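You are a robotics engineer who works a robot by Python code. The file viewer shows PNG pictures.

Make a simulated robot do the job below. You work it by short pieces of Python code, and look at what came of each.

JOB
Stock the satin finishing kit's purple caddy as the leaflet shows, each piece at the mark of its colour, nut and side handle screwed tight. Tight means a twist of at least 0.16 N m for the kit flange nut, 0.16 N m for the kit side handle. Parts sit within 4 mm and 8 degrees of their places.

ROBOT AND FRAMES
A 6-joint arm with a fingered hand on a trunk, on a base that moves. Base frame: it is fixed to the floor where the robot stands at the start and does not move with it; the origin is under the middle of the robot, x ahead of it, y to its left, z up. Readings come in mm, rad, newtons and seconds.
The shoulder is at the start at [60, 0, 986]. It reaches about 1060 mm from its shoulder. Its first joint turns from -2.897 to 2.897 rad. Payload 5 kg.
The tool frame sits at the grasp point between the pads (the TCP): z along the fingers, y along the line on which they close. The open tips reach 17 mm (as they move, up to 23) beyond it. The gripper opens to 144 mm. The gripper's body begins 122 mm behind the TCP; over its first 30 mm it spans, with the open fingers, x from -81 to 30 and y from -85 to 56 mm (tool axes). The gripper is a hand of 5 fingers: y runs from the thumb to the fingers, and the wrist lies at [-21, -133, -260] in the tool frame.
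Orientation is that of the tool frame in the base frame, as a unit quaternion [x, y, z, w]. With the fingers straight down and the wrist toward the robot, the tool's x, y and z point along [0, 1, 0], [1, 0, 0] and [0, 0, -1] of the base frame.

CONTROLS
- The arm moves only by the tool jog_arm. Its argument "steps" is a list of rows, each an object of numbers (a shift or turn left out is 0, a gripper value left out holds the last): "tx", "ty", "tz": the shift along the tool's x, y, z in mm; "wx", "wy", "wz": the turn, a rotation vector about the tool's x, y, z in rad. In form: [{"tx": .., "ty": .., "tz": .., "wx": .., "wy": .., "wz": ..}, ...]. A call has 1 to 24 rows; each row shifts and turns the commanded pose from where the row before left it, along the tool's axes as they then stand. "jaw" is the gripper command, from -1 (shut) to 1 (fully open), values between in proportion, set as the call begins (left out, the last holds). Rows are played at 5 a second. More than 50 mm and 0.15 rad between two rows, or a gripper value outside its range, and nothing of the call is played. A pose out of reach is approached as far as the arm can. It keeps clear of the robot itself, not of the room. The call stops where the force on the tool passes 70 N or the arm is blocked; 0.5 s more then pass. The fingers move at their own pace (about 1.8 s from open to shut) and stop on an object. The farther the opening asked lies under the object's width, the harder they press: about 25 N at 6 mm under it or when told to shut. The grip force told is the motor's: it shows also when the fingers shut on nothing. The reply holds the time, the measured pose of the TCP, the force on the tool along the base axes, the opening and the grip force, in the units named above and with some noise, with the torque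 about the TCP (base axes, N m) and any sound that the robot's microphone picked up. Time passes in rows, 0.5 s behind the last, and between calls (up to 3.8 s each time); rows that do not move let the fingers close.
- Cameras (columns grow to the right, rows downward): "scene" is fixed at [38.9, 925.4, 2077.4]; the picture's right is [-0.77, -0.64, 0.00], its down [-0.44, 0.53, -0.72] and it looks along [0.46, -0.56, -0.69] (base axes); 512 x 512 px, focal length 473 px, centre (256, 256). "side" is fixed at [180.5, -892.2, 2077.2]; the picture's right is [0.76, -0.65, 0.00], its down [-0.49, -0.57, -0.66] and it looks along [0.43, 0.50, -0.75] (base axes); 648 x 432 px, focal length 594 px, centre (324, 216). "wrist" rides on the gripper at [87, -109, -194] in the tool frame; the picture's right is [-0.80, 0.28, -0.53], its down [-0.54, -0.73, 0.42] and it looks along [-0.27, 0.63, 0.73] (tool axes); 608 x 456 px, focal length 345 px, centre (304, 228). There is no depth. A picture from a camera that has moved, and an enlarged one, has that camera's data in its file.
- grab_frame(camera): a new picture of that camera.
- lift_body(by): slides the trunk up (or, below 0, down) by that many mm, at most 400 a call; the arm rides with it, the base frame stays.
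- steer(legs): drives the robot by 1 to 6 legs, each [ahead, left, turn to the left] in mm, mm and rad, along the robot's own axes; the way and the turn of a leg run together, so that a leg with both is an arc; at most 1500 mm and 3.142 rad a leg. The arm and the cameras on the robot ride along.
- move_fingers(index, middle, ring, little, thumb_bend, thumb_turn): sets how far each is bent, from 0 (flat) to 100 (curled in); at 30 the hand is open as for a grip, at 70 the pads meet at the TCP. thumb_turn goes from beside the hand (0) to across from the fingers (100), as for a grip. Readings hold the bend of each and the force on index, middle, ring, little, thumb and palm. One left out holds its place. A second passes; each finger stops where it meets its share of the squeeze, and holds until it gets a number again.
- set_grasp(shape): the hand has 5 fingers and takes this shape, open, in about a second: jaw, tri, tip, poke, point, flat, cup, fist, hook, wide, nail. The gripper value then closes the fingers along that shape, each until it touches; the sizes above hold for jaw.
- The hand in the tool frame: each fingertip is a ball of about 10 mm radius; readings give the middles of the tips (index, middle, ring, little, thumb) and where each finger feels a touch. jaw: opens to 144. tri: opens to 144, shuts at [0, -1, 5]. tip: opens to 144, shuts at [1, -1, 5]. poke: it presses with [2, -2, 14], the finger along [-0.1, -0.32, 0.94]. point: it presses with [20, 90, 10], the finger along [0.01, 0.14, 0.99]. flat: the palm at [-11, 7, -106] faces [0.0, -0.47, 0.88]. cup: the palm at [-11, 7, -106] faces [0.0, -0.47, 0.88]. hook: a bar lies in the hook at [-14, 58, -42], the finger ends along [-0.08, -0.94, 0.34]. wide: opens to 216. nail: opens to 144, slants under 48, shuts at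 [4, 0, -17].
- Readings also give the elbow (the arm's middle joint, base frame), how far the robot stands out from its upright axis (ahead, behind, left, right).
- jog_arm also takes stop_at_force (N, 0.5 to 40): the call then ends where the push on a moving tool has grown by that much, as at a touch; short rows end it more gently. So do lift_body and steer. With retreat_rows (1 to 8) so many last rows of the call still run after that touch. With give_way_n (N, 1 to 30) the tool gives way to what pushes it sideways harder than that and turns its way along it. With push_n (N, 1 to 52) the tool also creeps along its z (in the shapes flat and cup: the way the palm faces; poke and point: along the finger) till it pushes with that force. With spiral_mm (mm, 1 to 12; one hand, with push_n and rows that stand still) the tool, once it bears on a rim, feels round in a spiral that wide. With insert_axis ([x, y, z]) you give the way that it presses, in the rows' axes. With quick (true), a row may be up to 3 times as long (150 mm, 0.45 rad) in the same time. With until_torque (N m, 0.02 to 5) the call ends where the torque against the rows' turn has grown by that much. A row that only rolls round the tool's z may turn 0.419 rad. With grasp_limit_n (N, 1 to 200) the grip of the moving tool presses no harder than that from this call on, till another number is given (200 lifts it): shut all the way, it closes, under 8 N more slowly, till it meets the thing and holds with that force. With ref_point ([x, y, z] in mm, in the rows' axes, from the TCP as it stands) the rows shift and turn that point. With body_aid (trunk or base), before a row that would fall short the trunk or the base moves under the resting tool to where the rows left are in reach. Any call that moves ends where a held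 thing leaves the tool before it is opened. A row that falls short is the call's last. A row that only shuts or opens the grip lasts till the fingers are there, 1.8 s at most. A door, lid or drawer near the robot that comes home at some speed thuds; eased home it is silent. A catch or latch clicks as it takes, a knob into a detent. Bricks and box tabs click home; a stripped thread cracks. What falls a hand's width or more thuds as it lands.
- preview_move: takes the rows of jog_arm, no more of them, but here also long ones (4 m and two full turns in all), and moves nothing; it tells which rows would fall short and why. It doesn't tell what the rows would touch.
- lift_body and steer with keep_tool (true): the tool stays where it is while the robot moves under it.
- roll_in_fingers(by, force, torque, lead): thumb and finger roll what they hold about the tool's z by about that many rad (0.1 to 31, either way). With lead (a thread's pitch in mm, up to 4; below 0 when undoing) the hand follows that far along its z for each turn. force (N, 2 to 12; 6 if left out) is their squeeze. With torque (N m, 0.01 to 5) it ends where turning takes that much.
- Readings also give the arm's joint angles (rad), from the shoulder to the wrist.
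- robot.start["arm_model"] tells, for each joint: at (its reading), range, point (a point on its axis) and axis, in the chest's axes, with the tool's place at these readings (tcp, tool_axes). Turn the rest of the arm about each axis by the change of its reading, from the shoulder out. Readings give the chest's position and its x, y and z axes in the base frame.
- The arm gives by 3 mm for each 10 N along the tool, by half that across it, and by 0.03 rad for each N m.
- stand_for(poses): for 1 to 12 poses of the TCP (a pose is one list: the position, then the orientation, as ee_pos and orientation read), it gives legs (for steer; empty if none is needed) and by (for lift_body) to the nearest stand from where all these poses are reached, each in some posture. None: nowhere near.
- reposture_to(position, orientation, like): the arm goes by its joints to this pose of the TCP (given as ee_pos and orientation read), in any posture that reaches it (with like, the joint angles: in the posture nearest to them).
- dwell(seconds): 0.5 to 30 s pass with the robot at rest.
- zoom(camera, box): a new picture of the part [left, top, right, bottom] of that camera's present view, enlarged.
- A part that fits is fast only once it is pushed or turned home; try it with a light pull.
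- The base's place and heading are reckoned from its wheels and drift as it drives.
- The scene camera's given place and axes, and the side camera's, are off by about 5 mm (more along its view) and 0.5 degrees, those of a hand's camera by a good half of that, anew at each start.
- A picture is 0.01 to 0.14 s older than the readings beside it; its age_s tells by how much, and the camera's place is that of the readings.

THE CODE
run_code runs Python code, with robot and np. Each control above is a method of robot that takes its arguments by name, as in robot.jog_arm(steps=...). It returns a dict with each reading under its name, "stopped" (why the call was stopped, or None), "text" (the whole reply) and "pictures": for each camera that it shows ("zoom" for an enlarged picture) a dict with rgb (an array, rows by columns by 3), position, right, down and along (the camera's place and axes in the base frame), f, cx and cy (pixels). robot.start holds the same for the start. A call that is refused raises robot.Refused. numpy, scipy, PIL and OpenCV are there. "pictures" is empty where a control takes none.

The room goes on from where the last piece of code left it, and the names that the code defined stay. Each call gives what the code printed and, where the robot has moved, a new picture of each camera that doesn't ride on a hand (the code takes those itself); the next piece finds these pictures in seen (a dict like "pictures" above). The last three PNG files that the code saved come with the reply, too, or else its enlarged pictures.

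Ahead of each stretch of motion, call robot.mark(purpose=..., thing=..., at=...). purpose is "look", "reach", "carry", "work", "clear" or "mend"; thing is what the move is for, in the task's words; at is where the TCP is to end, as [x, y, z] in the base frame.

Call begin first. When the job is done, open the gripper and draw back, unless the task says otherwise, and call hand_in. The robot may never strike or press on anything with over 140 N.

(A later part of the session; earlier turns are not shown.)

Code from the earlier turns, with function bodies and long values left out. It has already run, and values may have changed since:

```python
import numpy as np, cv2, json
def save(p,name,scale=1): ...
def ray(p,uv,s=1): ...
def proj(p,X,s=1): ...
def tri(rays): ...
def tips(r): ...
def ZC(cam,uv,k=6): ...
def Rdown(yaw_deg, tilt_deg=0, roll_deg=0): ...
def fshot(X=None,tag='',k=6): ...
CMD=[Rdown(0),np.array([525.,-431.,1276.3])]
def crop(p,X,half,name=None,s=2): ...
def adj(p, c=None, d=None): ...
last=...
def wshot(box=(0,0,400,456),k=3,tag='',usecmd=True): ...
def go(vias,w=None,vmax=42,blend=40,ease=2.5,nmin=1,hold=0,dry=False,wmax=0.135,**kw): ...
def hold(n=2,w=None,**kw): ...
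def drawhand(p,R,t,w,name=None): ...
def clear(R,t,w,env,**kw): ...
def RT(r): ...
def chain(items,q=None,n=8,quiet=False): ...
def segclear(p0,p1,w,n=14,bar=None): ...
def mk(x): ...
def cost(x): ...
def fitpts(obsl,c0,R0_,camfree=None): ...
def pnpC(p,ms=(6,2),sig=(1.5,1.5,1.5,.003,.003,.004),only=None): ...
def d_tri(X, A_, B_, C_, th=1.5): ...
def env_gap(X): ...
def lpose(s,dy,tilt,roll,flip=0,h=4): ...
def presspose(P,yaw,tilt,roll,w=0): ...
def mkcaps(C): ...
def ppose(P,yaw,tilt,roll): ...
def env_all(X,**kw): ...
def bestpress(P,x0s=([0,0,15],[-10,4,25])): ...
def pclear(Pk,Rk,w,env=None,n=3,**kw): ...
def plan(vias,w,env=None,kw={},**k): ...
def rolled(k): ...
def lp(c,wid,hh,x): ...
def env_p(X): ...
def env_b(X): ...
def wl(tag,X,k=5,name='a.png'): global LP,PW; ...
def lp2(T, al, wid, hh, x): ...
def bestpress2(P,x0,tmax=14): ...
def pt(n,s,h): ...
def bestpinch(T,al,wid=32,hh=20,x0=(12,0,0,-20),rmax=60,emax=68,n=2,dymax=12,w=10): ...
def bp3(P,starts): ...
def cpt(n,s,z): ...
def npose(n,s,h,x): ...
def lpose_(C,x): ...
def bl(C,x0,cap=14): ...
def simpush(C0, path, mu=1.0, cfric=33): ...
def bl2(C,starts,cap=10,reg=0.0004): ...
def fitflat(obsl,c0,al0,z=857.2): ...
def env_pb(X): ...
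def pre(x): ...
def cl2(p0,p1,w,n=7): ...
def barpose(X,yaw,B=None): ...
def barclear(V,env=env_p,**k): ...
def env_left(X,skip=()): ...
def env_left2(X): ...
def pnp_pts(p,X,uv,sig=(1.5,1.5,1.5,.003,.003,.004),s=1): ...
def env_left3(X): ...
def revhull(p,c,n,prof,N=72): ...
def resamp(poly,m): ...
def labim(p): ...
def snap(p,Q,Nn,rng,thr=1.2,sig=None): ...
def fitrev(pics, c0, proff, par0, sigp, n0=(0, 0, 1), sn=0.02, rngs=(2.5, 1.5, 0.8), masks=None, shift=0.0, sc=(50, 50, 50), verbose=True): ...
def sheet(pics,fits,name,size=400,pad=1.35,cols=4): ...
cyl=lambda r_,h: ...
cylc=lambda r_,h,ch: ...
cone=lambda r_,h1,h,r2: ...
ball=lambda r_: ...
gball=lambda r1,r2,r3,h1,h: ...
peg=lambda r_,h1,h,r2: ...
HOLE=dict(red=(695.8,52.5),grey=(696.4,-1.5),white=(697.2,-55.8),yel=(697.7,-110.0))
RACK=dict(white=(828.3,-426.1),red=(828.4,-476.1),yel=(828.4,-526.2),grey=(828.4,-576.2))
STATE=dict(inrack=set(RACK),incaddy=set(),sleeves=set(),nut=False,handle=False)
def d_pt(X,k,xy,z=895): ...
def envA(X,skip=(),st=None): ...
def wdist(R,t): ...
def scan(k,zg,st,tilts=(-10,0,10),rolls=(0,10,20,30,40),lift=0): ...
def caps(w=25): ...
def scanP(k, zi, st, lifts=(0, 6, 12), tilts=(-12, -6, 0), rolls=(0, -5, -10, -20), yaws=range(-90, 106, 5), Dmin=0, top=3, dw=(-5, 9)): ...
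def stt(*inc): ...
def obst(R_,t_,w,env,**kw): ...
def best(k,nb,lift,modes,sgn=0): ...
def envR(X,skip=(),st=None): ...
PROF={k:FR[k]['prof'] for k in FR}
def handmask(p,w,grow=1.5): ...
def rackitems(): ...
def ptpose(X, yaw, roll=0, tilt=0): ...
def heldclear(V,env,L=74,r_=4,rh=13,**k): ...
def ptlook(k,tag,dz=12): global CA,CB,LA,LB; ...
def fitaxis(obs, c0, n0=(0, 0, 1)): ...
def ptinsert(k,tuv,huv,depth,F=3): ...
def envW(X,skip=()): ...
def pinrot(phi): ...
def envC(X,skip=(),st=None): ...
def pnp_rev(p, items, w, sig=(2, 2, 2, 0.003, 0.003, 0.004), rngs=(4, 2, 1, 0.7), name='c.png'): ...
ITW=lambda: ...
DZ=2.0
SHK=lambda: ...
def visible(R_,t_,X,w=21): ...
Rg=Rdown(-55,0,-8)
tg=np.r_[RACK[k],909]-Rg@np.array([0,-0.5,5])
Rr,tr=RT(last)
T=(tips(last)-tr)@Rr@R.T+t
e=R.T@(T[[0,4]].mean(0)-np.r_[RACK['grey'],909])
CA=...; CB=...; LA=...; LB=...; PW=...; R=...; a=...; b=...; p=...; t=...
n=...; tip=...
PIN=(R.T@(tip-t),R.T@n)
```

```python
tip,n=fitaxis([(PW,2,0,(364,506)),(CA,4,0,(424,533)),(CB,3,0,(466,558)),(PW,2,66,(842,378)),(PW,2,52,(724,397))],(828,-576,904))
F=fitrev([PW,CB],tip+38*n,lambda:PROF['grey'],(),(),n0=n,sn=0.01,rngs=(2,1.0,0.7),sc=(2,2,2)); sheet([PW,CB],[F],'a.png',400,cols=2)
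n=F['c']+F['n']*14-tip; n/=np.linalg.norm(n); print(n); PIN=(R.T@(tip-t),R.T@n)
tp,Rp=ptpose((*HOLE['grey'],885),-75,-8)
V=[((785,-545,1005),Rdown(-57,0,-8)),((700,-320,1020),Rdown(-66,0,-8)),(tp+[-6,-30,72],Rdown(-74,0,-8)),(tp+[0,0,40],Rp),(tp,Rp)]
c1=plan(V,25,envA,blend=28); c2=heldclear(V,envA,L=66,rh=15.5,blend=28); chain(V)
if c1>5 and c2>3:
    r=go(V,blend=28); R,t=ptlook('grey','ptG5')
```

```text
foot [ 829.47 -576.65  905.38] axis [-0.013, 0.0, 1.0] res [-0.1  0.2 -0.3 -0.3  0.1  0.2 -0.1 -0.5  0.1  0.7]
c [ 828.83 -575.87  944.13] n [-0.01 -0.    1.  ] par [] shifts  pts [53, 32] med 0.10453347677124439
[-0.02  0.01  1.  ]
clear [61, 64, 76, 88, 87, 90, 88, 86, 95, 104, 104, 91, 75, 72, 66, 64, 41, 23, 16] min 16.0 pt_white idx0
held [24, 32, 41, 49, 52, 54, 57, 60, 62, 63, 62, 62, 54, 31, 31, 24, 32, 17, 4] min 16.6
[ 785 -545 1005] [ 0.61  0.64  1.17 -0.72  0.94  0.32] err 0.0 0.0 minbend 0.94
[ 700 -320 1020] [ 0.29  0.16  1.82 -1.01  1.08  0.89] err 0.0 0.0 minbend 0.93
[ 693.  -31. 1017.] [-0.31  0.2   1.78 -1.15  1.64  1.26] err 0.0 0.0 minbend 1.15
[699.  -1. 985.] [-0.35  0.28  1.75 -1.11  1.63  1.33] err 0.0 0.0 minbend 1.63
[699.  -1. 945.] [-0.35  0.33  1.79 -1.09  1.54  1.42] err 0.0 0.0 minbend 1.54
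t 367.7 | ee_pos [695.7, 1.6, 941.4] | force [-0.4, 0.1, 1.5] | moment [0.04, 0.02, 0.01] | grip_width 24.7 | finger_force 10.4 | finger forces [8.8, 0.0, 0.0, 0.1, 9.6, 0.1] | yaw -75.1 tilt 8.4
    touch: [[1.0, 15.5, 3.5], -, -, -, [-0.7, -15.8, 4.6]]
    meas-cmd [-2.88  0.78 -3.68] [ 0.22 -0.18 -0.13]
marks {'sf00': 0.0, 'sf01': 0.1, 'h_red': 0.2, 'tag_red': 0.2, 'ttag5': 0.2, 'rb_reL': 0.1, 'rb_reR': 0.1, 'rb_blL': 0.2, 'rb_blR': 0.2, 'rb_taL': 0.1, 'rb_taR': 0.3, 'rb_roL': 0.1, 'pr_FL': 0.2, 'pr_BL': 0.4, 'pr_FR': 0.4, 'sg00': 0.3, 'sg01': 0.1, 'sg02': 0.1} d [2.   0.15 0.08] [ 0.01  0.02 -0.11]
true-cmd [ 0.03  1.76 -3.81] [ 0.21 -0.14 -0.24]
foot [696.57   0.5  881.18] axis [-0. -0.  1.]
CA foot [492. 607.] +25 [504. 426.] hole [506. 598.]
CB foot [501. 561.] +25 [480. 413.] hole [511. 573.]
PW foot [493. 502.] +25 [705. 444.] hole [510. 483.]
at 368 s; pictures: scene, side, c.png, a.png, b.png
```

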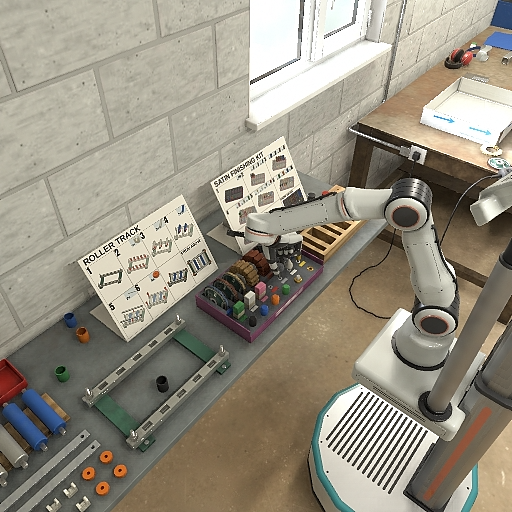

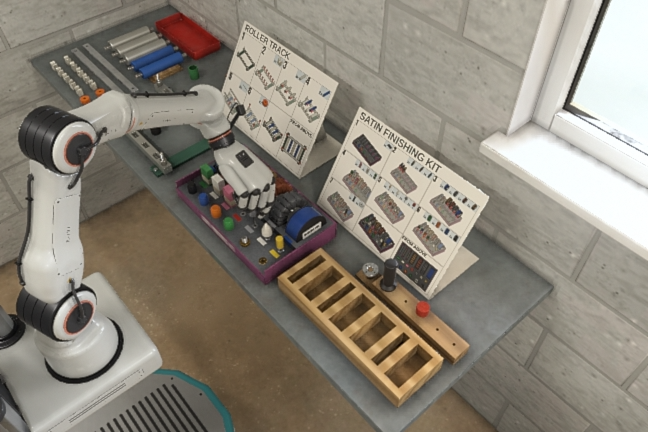

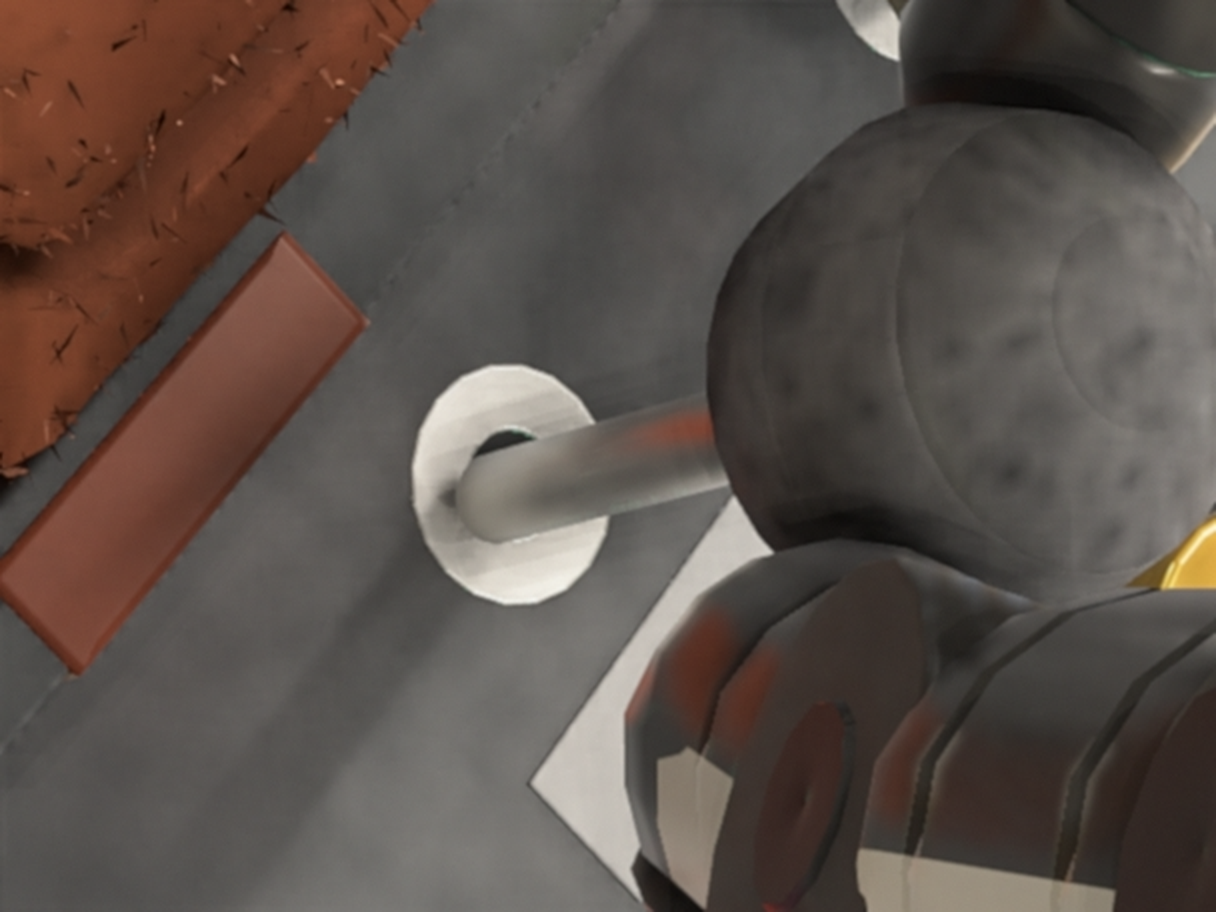

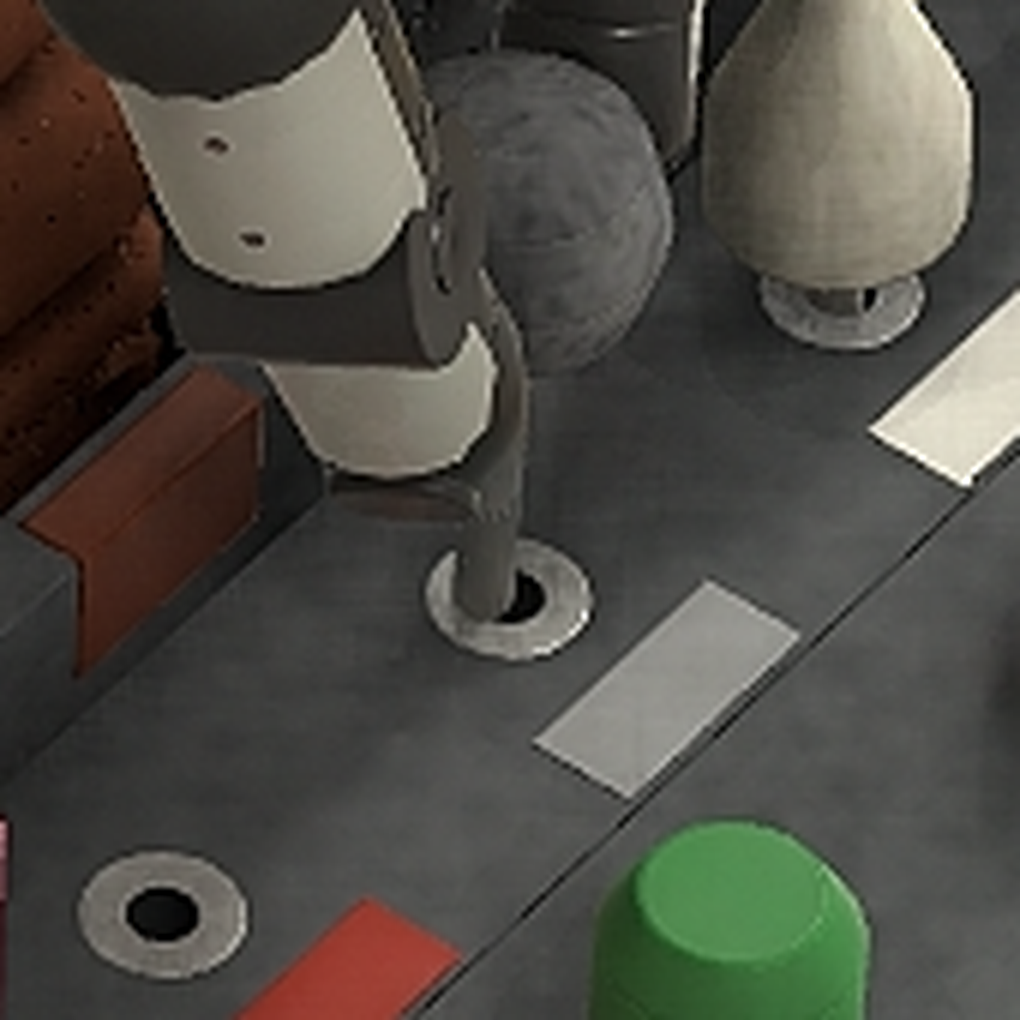

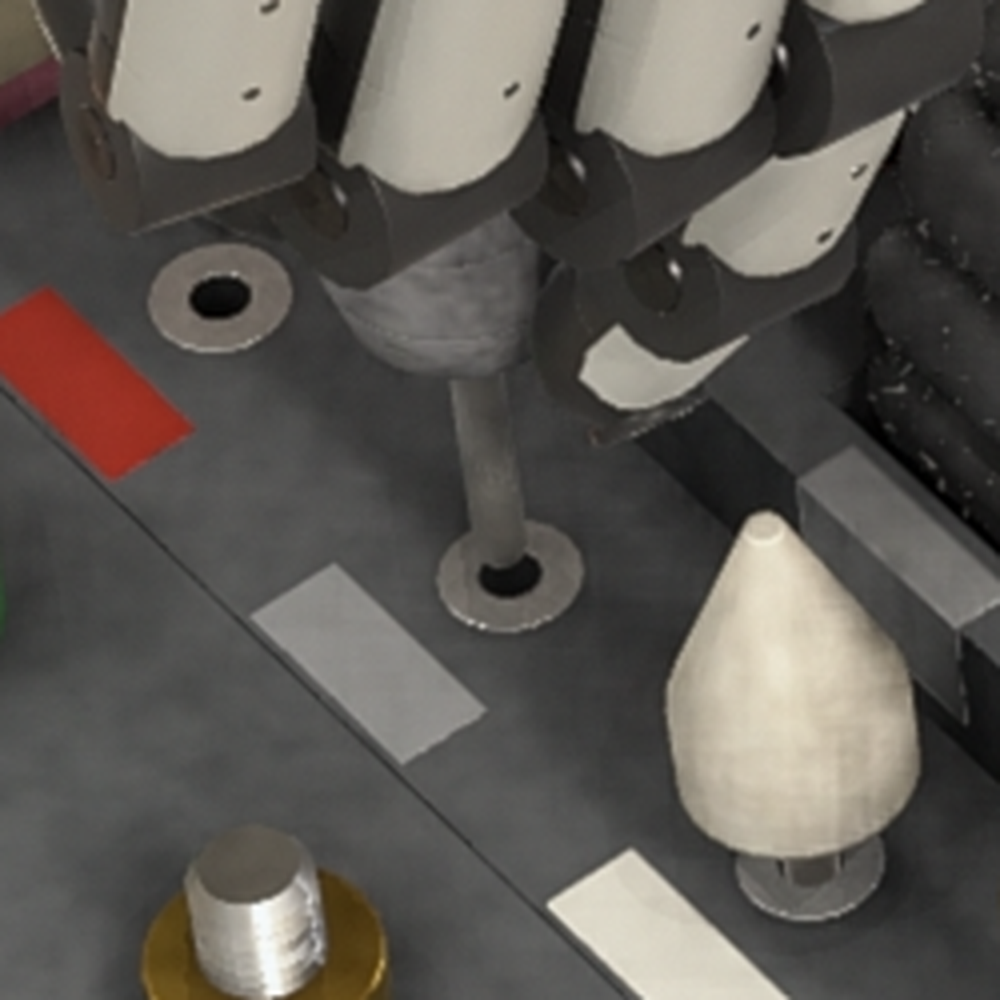

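```python
import inspect
def ptinsert(k,tuv,huv,depth,F=3,lift=0):
    pics=((PW,2),(CA,6),(CB,4))
    tip,e=tri([ray(p,uv,s) for (p,s),uv in zip(pics,tuv) if uv]); print('tip',tip,np.round(e,2))
    ho,e=tri([ray(p,uv,s) for (p,s),uv,u2 in zip(pics,huv,tuv) if uv]); print('hole',ho,np.round(e,2))
    dd=ho-tip; print(dd); assert np.abs(dd[:2]).max()<4
    V=[(CMD[1]+[0,0,lift],None)] if lift else []
    go(V+[(CMD[1]+dd+[0,0,2.0+(0.5 if lift else 0)],None)],vmax=3,blend=0.5,ease=1)
    R2,t2=wl('pt3'+k,np.r_[HOLE[k],890],6,'c.png'); e=tip+(t2+R2@PIN[0])-(t+R@PIN[0])-ho; print('tip rel hole',e)
    if np.abs(e[:2]).max()<1.2:
        c0=CMD[1]-e
        r=go([(c0+[0,0,min(e[2]-0.3,1.0)],None),(c0+[0,0,-depth],None)],vmax=3,blend=0.3,ease=1,stop_at_force=F); print(r['stopped'])
        R2,t2=wl('pt4'+k,np.r_[HOLE[k],900],5,'c.png'); print('tip now',tip+(t2+R2@PIN[0])-(t+R@PIN[0]))
    X=np.r_[HOLE[k],895]; a,b=fshot(X); crop(adj(a),X,128,'a.png',4); crop(adj(b),X,170,'b.png',3); return R2,t2
robot.mark(purpose='carry',thing='grey mounted point',at=[696,-1,922])
R2,t2=ptinsert('grey',[(492,497),(484,603),(499,547)],[(511,483),(510,598),(510,576)],19,lift=2)
```

```text
tip [697.09   1.12 882.22] [0.3  0.19 0.16]
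hole [696.19  -1.79 880.76] [0.11 0.12 0.07]
[-0.9  -2.92 -1.46]
t 368.4 | ee_pos [696.6, -2.1, 943.2] | force [-0.3, -0.5, -0.1] | moment [0.0, 0.0, 0.0] | grip_width 24.7 | finger_force 10.0 | finger forces [9.0, 0.1, 0.0, 0.0, 9.4, 0.0] | yaw -75.1 tilt 8.4
    touch: [[1.4, 15.3, 4.4], -, -, -, [-0.6, -16.0, 4.2]]
    meas-cmd [-1.07 -0.01 -2.92] [ 0.22 -0.18 -0.13]
marks {'sf00': 0.1, 'sf01': 0.0, 'sf02': 0.1, 'h_red': 0.2, 'tag_red': 0.2, 'ttag5': 0.3, 'rb_reL': 0.1, 'rb_reR': 0.2, 'rb_blL': 0.2, 'rb_blR': 0.3, 'rb_taL': 0.1, 'rb_taR': 0.3, 'rb_roL': 0.1, 'rb_yeL': 0.2, 'pr_FL': 0.2, 'pr_BL': 0.3, 'pr_FR': 0.3, 'sg00': 0.1, 'sg10': 0.0, 'sg01': 0.0, 'sg02': 0.0} d [ 1.9  -0.24  0.42] [ 0.06  0.02 -0.13]
true-cmd [ 1.58  0.78 -2.27] [ 0.24 -0.1  -0.25]
tip rel hole [ 1.52 -0.96  4.04]
at 368 s; pictures: scene, side, c.png, a.png, b.png
```

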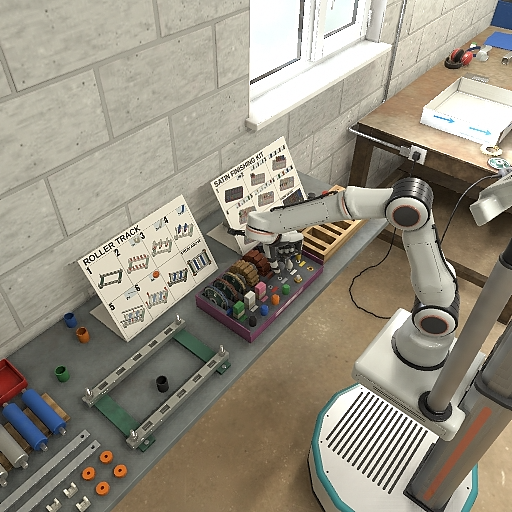

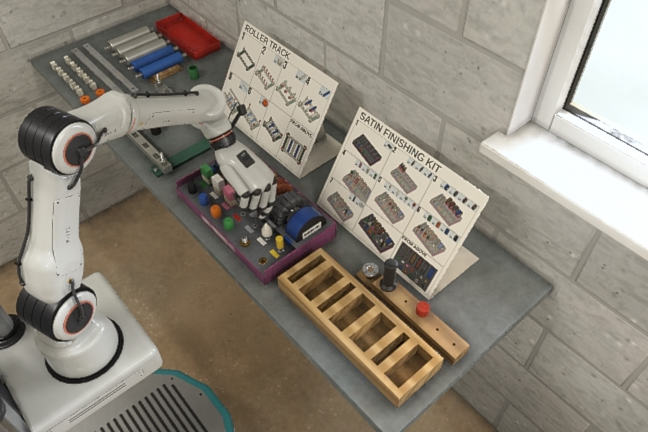

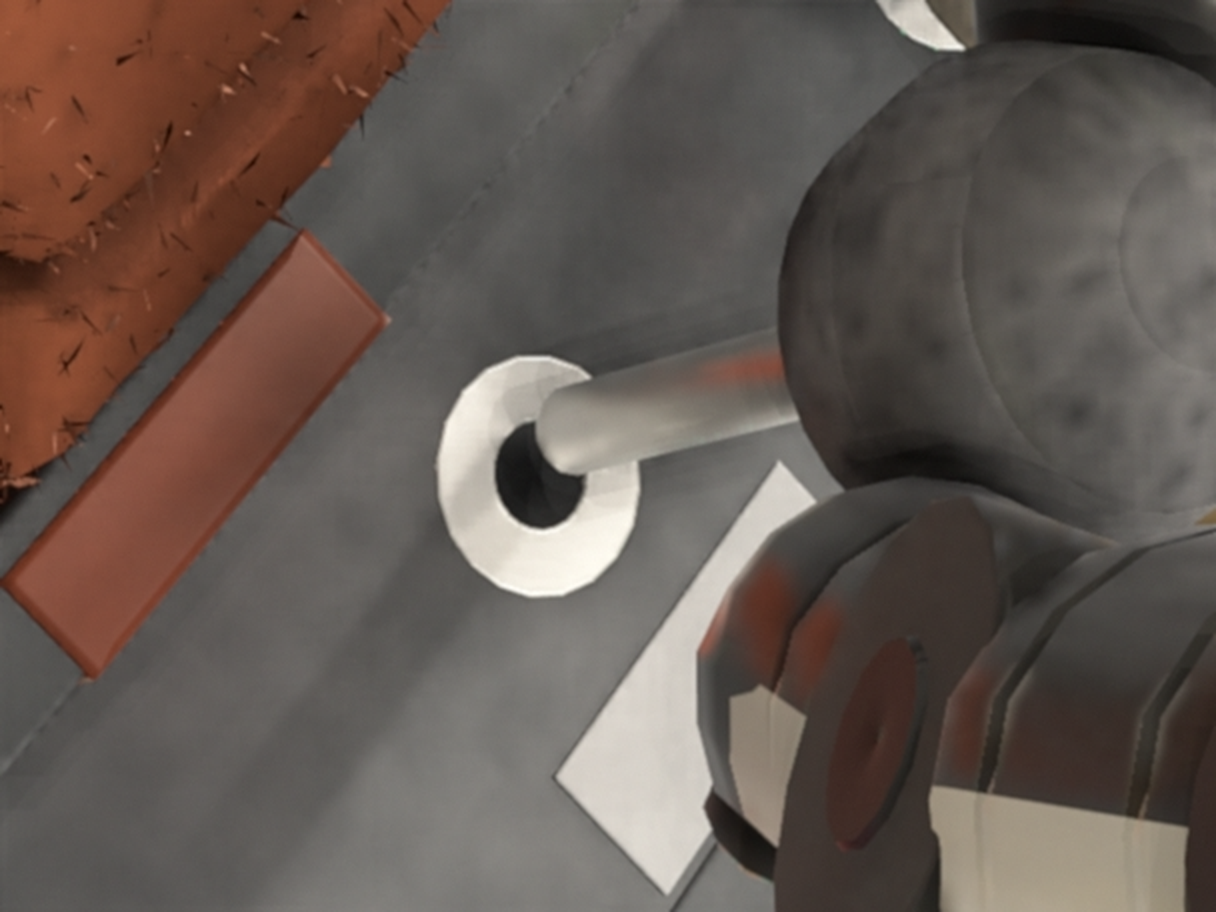

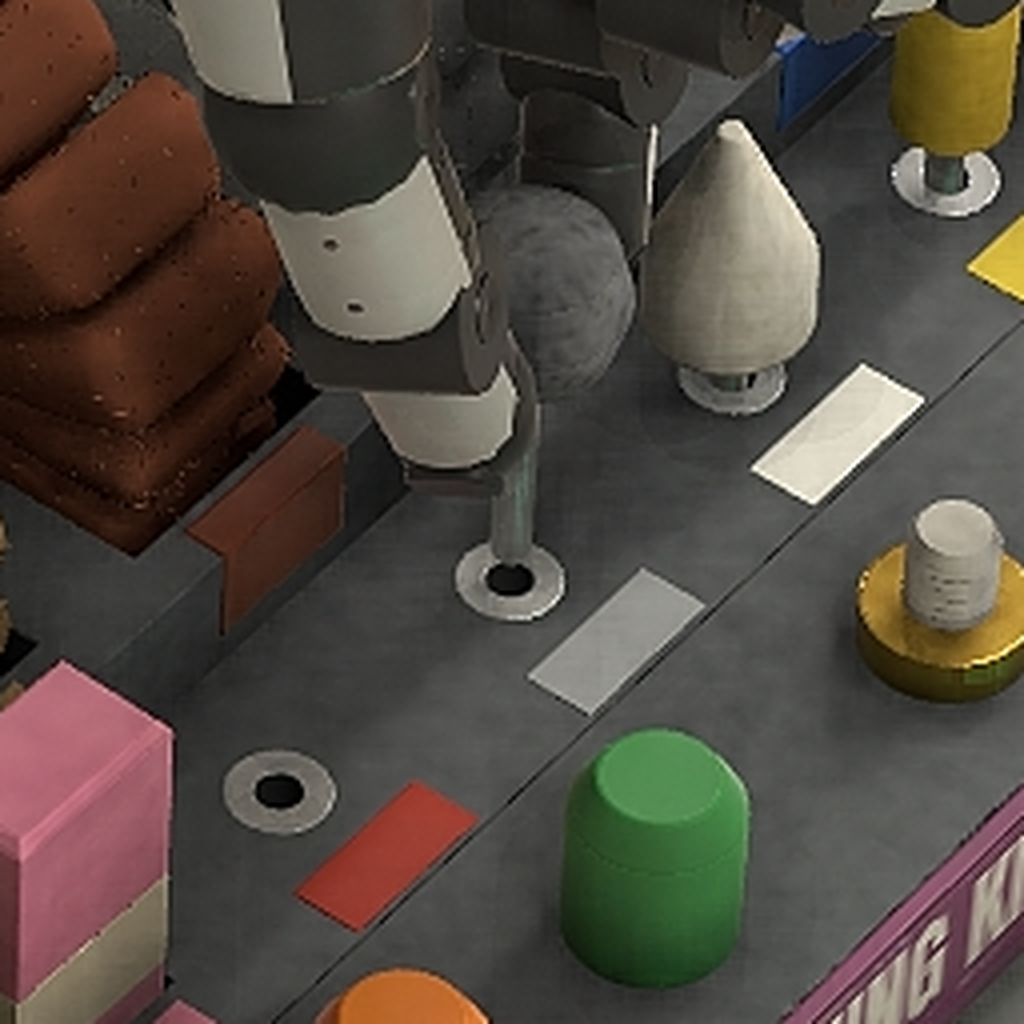

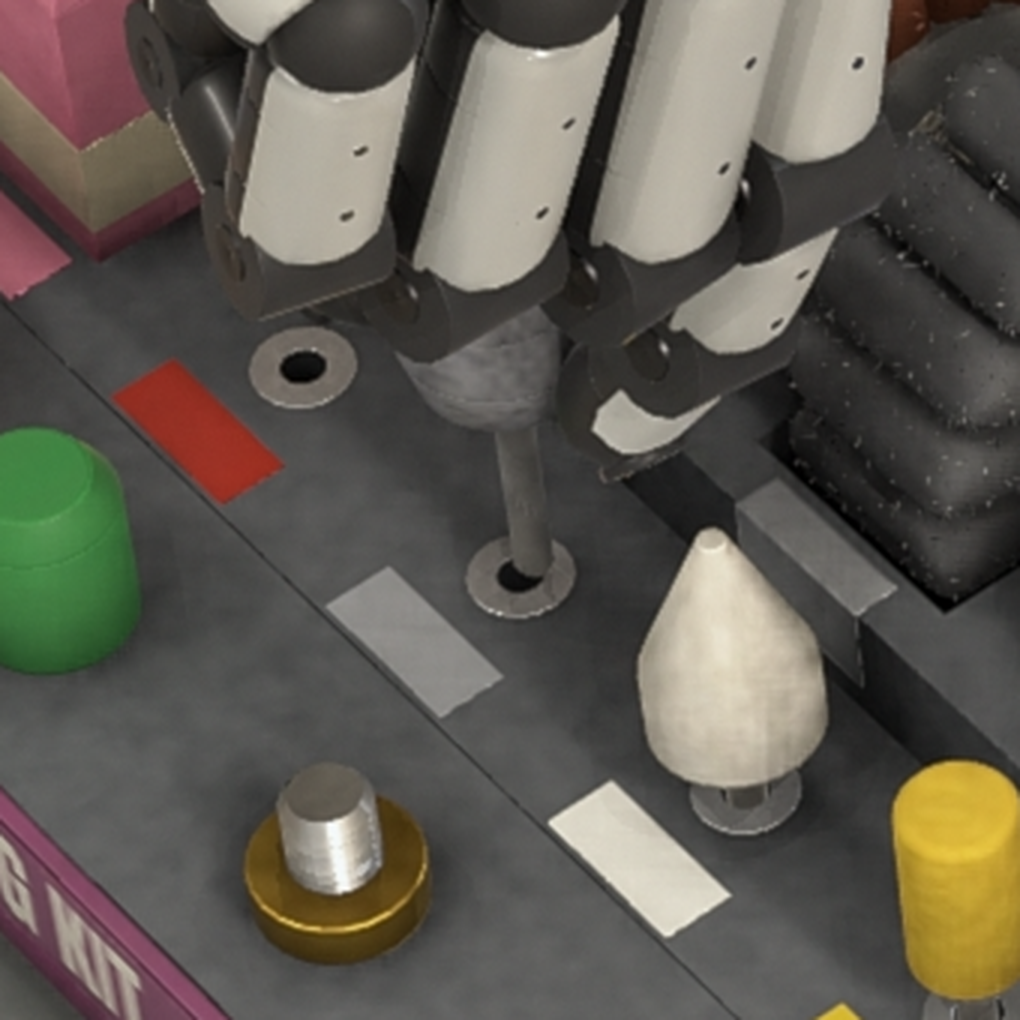

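```python
X=np.r_[HOLE['grey'],895]; a,b=fshot(X); CA=crop(adj(a),X,128,'a.png',4); CB=crop(adj(b),X,170,'b.png',3)
tip,e=tri([ray(PW,(572,432),2),ray(CA,(513,550),4),ray(CB,(533,566),3)]); print(tip,e)
ho,e=tri([ray(PW,(541,474),2),ray(CA,(510,580),4),ray(CB,(521,576),3)]); print(ho,e); print(tip-ho)
import os
for f in('a.png','b.png'): os.remove(f)
```

```text
[697.39  -3.95 884.33] [np.float64(0.13955370594810088), np.float64(0.3364245007023551), np.float64(0.2839523417883653)]
[696.17  -1.86 880.9 ] [np.float64(0.06898364144371291), np.float64(0.12328777892543809), np.float64(0.08401647833888434)]
[ 1.22 -2.09  3.43]
at 368 s; pictures: 1421_zoom.png, 1422_zoom.png
```

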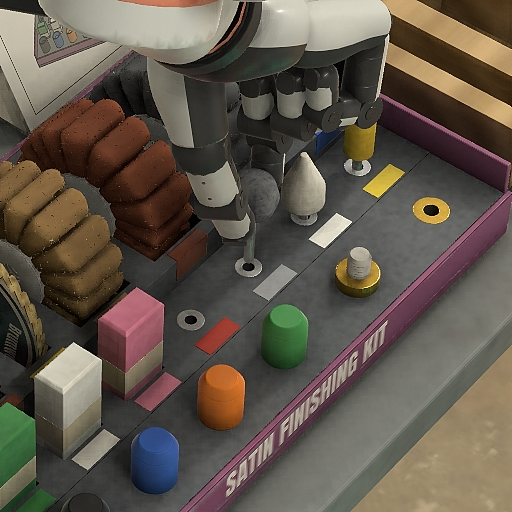

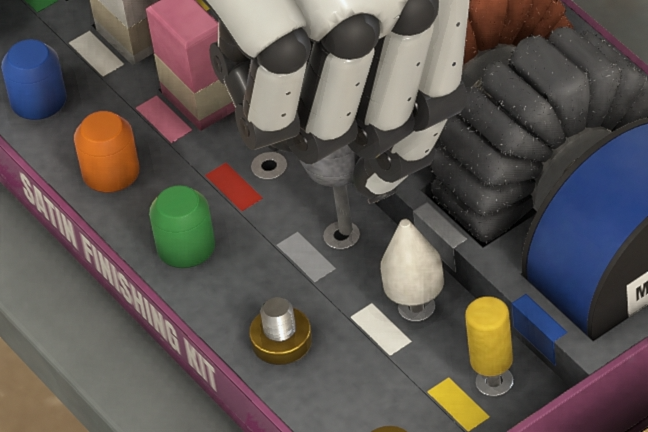

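```python
e=tip-ho
go([(CMD[1]-e+[0,0,1.6],None)],vmax=3)
R3,t3=wl('pt3grey',np.r_[HOLE['grey'],890],6,'c.png'); print('pred tip rel hole',tip+(t3+R3@PIN[0])-(t2+R2@PIN[0])-ho)
a,b=fshot(X); CA=crop(adj(a),X,85,'a.png',6); CB=crop(adj(b),X,125,'b.png',4)
```

```text
t 369.3 | ee_pos [697.3, 1.9, 941.0] | force [-0.2, 0.2, -0.5] | moment [0.03, 0.01, -0.02] | grip_width 24.7 | finger_force 10.3 | finger forces [9.1, 0.0, 0.1, 0.0, 9.2, 0.0] | yaw -75.2 tilt 8.4
    touch: [[0.8, 14.5, 4.0], -, -, -, [-1.3, -16.7, 4.3]]
    meas-cmd [ 0.85  1.91 -3.29] [ 0.21 -0.18 -0.24]
marks {'sf00': 0.0, 'sf01': 0.0, 'sf02': 0.1, 'h_red': 0.2, 'tag_red': 0.2, 'ttag5': 0.2, 'rb_reL': 0.1, 'rb_reR': 0.2, 'rb_blL': 0.2, 'rb_blR': 0.3, 'rb_taL': 0.1, 'rb_taR': 0.3, 'rb_roL': 0.0, 'rb_yeL': 0.3, 'pr_FL': 0.2, 'pr_BL': 0.4, 'pr_FR': 0.4, 'sg00': 0.1, 'sg10': 0.0, 'sg01': 0.0, 'sg02': 0.0} d [ 1.89 -1.32  0.27] [-0.01  0.03 -0.06]
true-cmd [ 2.73  1.53 -2.24] [ 0.17 -0.12 -0.22]
pred tip rel hole [1.17 0.68 1.62]
at 369 s; pictures: scene, side, c.png, a.png, b.png
```

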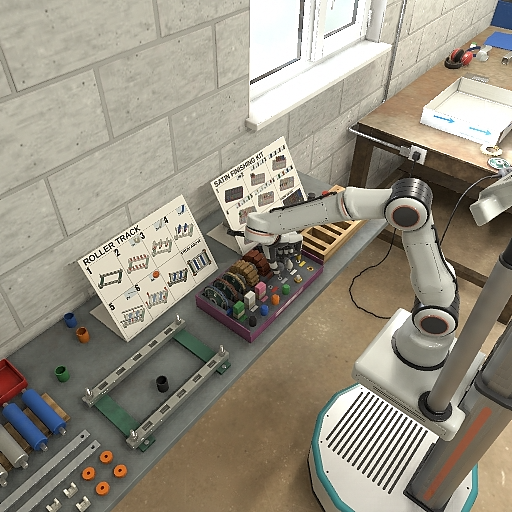

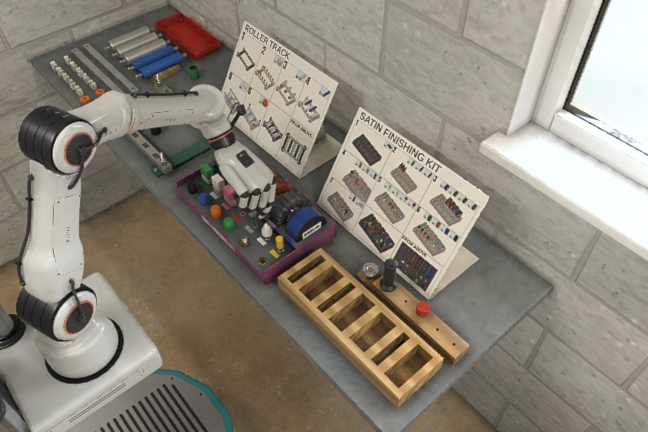

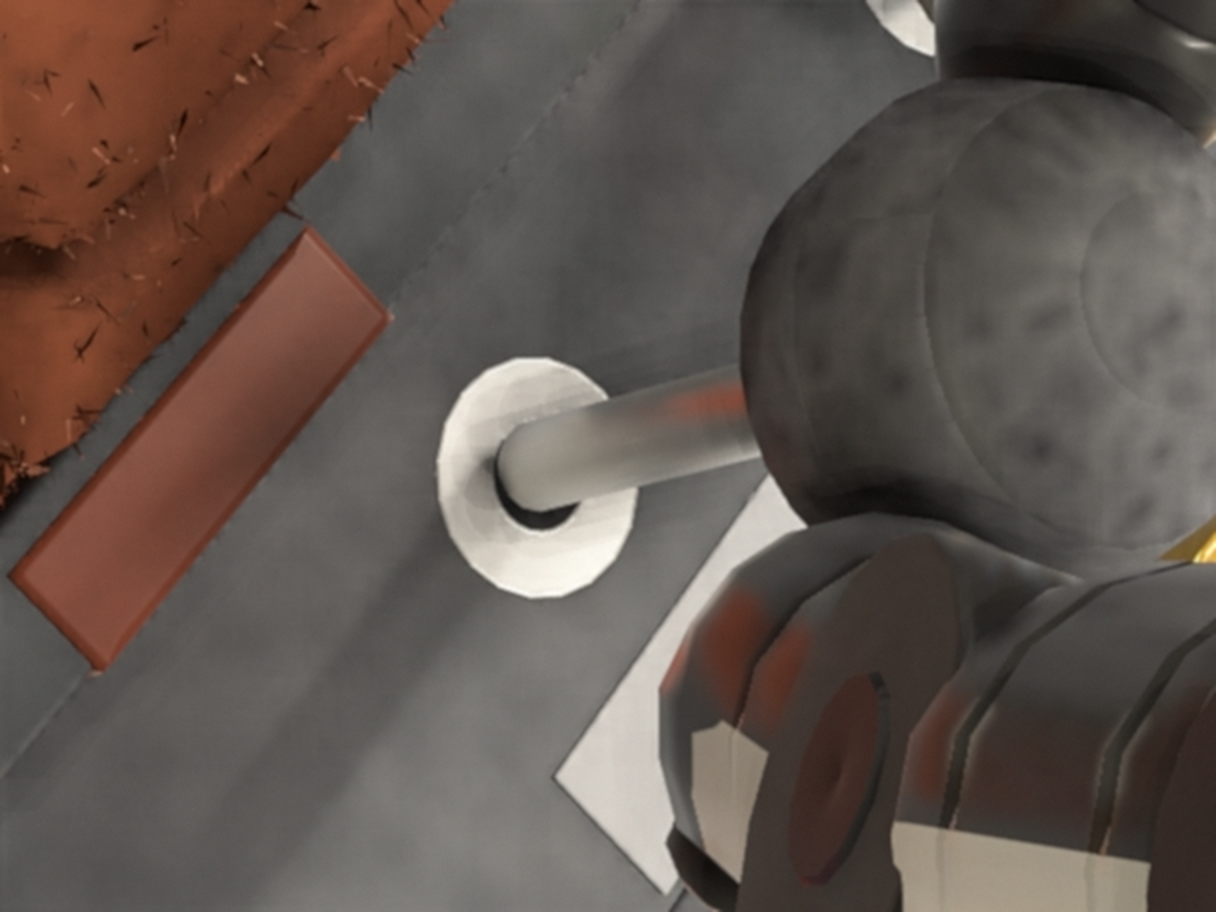

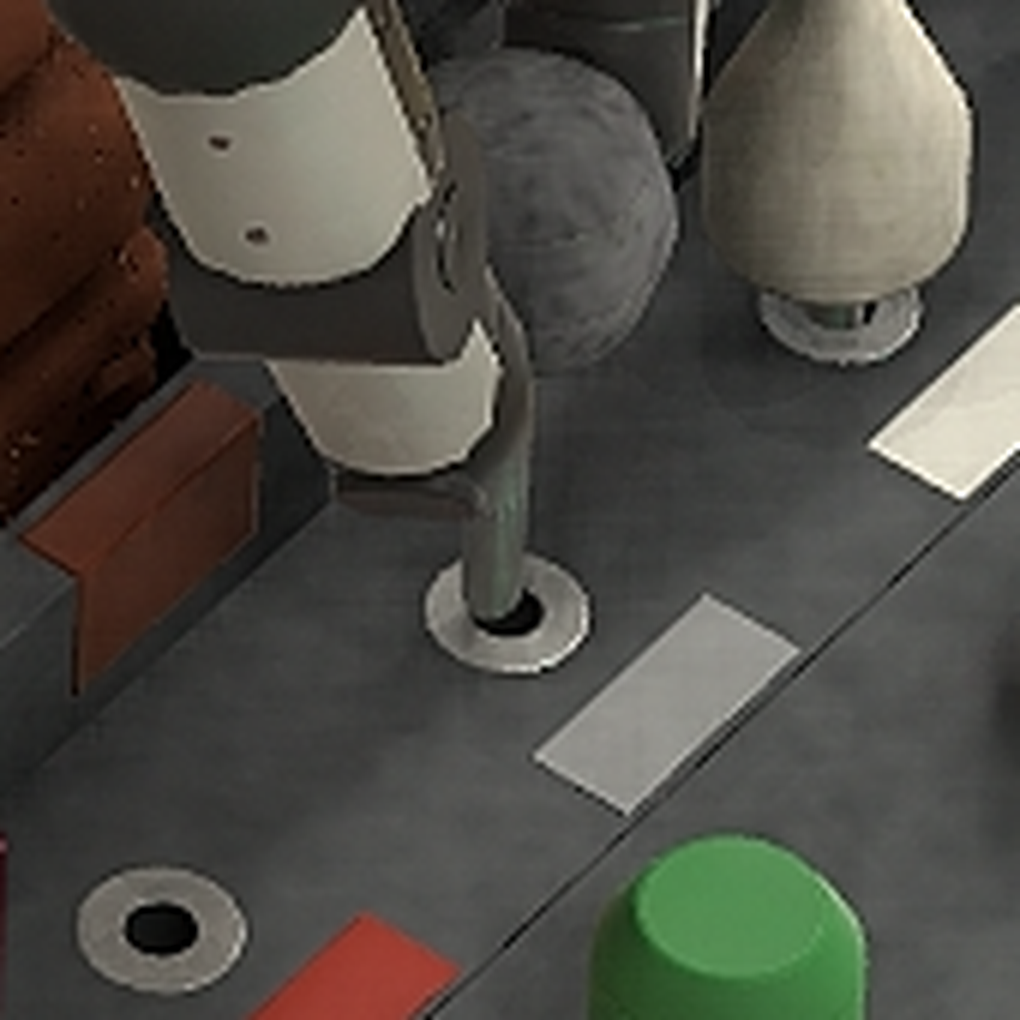

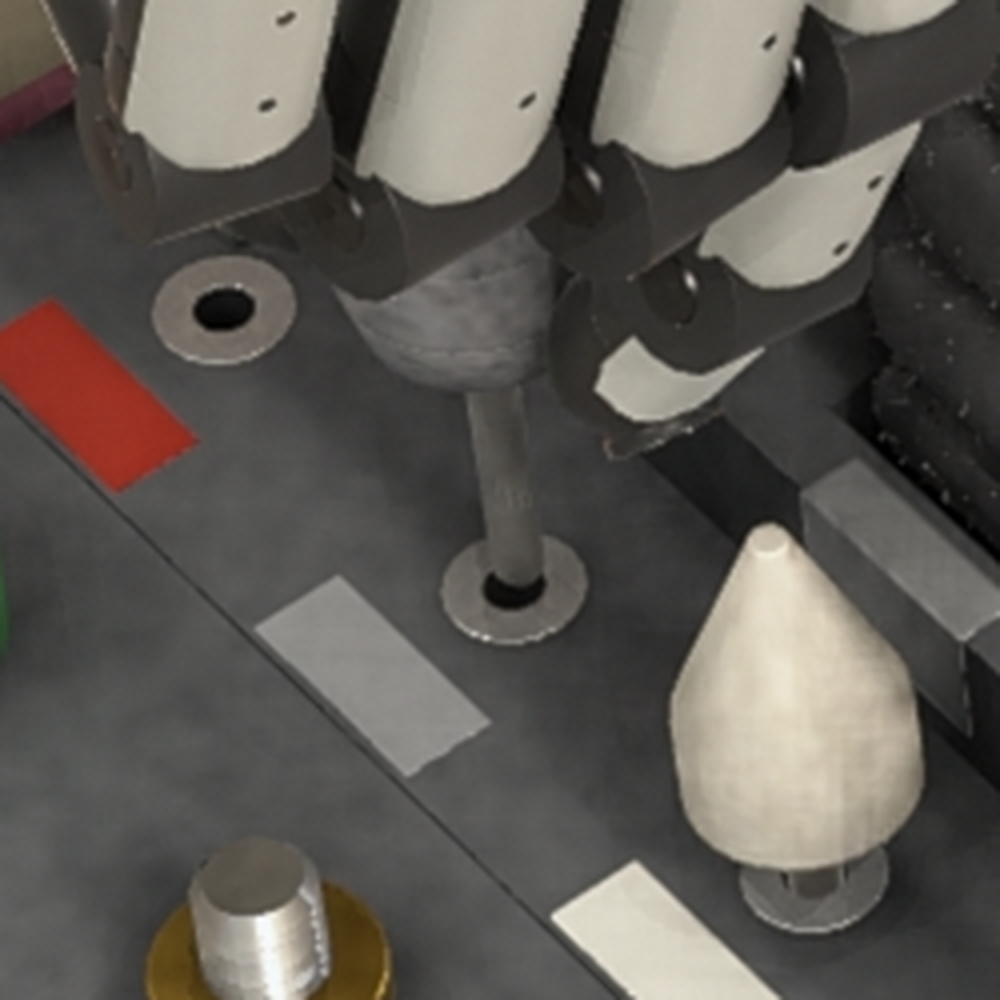

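```python
tip,e=tri([ray(PW,(532,467),2),ray(CA,(493,599),6),ray(CB,(516,570),4)]); print(tip,np.round(e,2))
ho,e=tri([ray(PW,(541,476),2),ray(CA,(508,612),6),ray(CB,(514,589),4)]); print(ho,np.round(e,2)); e=tip-ho; print(e)
assert np.abs(e[:2]).max()<1.8
c0=CMD[1]-e
r=go([(c0+[0,0,1.0],None),(c0+[0,0,-19],None)],vmax=3,blend=0.3,ease=1,stop_at_force=3); print(r['stopped'])
R2,t2=wl('pt4grey',np.r_[HOLE['grey'],900],5,'c.png'); print('tip now',tip+(t2+R2@PIN[0])-(t3+R3@PIN[0]))
a,b=fshot(X); crop(adj(a),X,128,'a.png',4); crop(adj(b),X,170,'b.png',3)
```

```text
[697.37  -1.04 882.4 ] [0.1  0.18 0.25]
[696.08  -1.91 880.87] [0.05 0.14 0.11]
[1.28 0.87 1.53]
t 371.2 | ee_pos [695.4, 0.1, 922.0] | force [-0.2, 1.0, -0.3] | moment [0.02, 0.01, 0.03] | grip_width 25.4 | finger_force 9.5 | finger forces [9.9, 0.1, 0.1, 0.0, 10.1, 0.1] | yaw -75.1 tilt 8.5
    touch: [[0.9, 14.5, 3.6], -, -, -, [-0.6, -15.1, 3.9]]
    meas-cmd [ 0.23  0.97 -1.76] [ 0.2  -0.07 -0.13]
None
marks {'h_red': 0.1, 'ttag5': 0.2, 'rb_reL': 0.1, 'rb_reR': 0.2, 'rb_blL': 0.2, 'rb_blR': 0.2, 'rb_taL': 0.2, 'rb_taR': 0.2, 'rb_roL': 0.1, 'pr_FL': 0.1, 'pr_BL': 0.4, 'sg00': 0.1, 'sg01': 0.1} d [ 1.83 -0.97 -0.53] [-0.04 -0.01 -0.08]
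true-cmd [ 3.2   0.95 -1.81] [ 0.11 -0.08 -0.2 ]
tip now [696.5   -2.55 862.31]
at 371 s; pictures: scene, side, c.png, a.png, b.png
```

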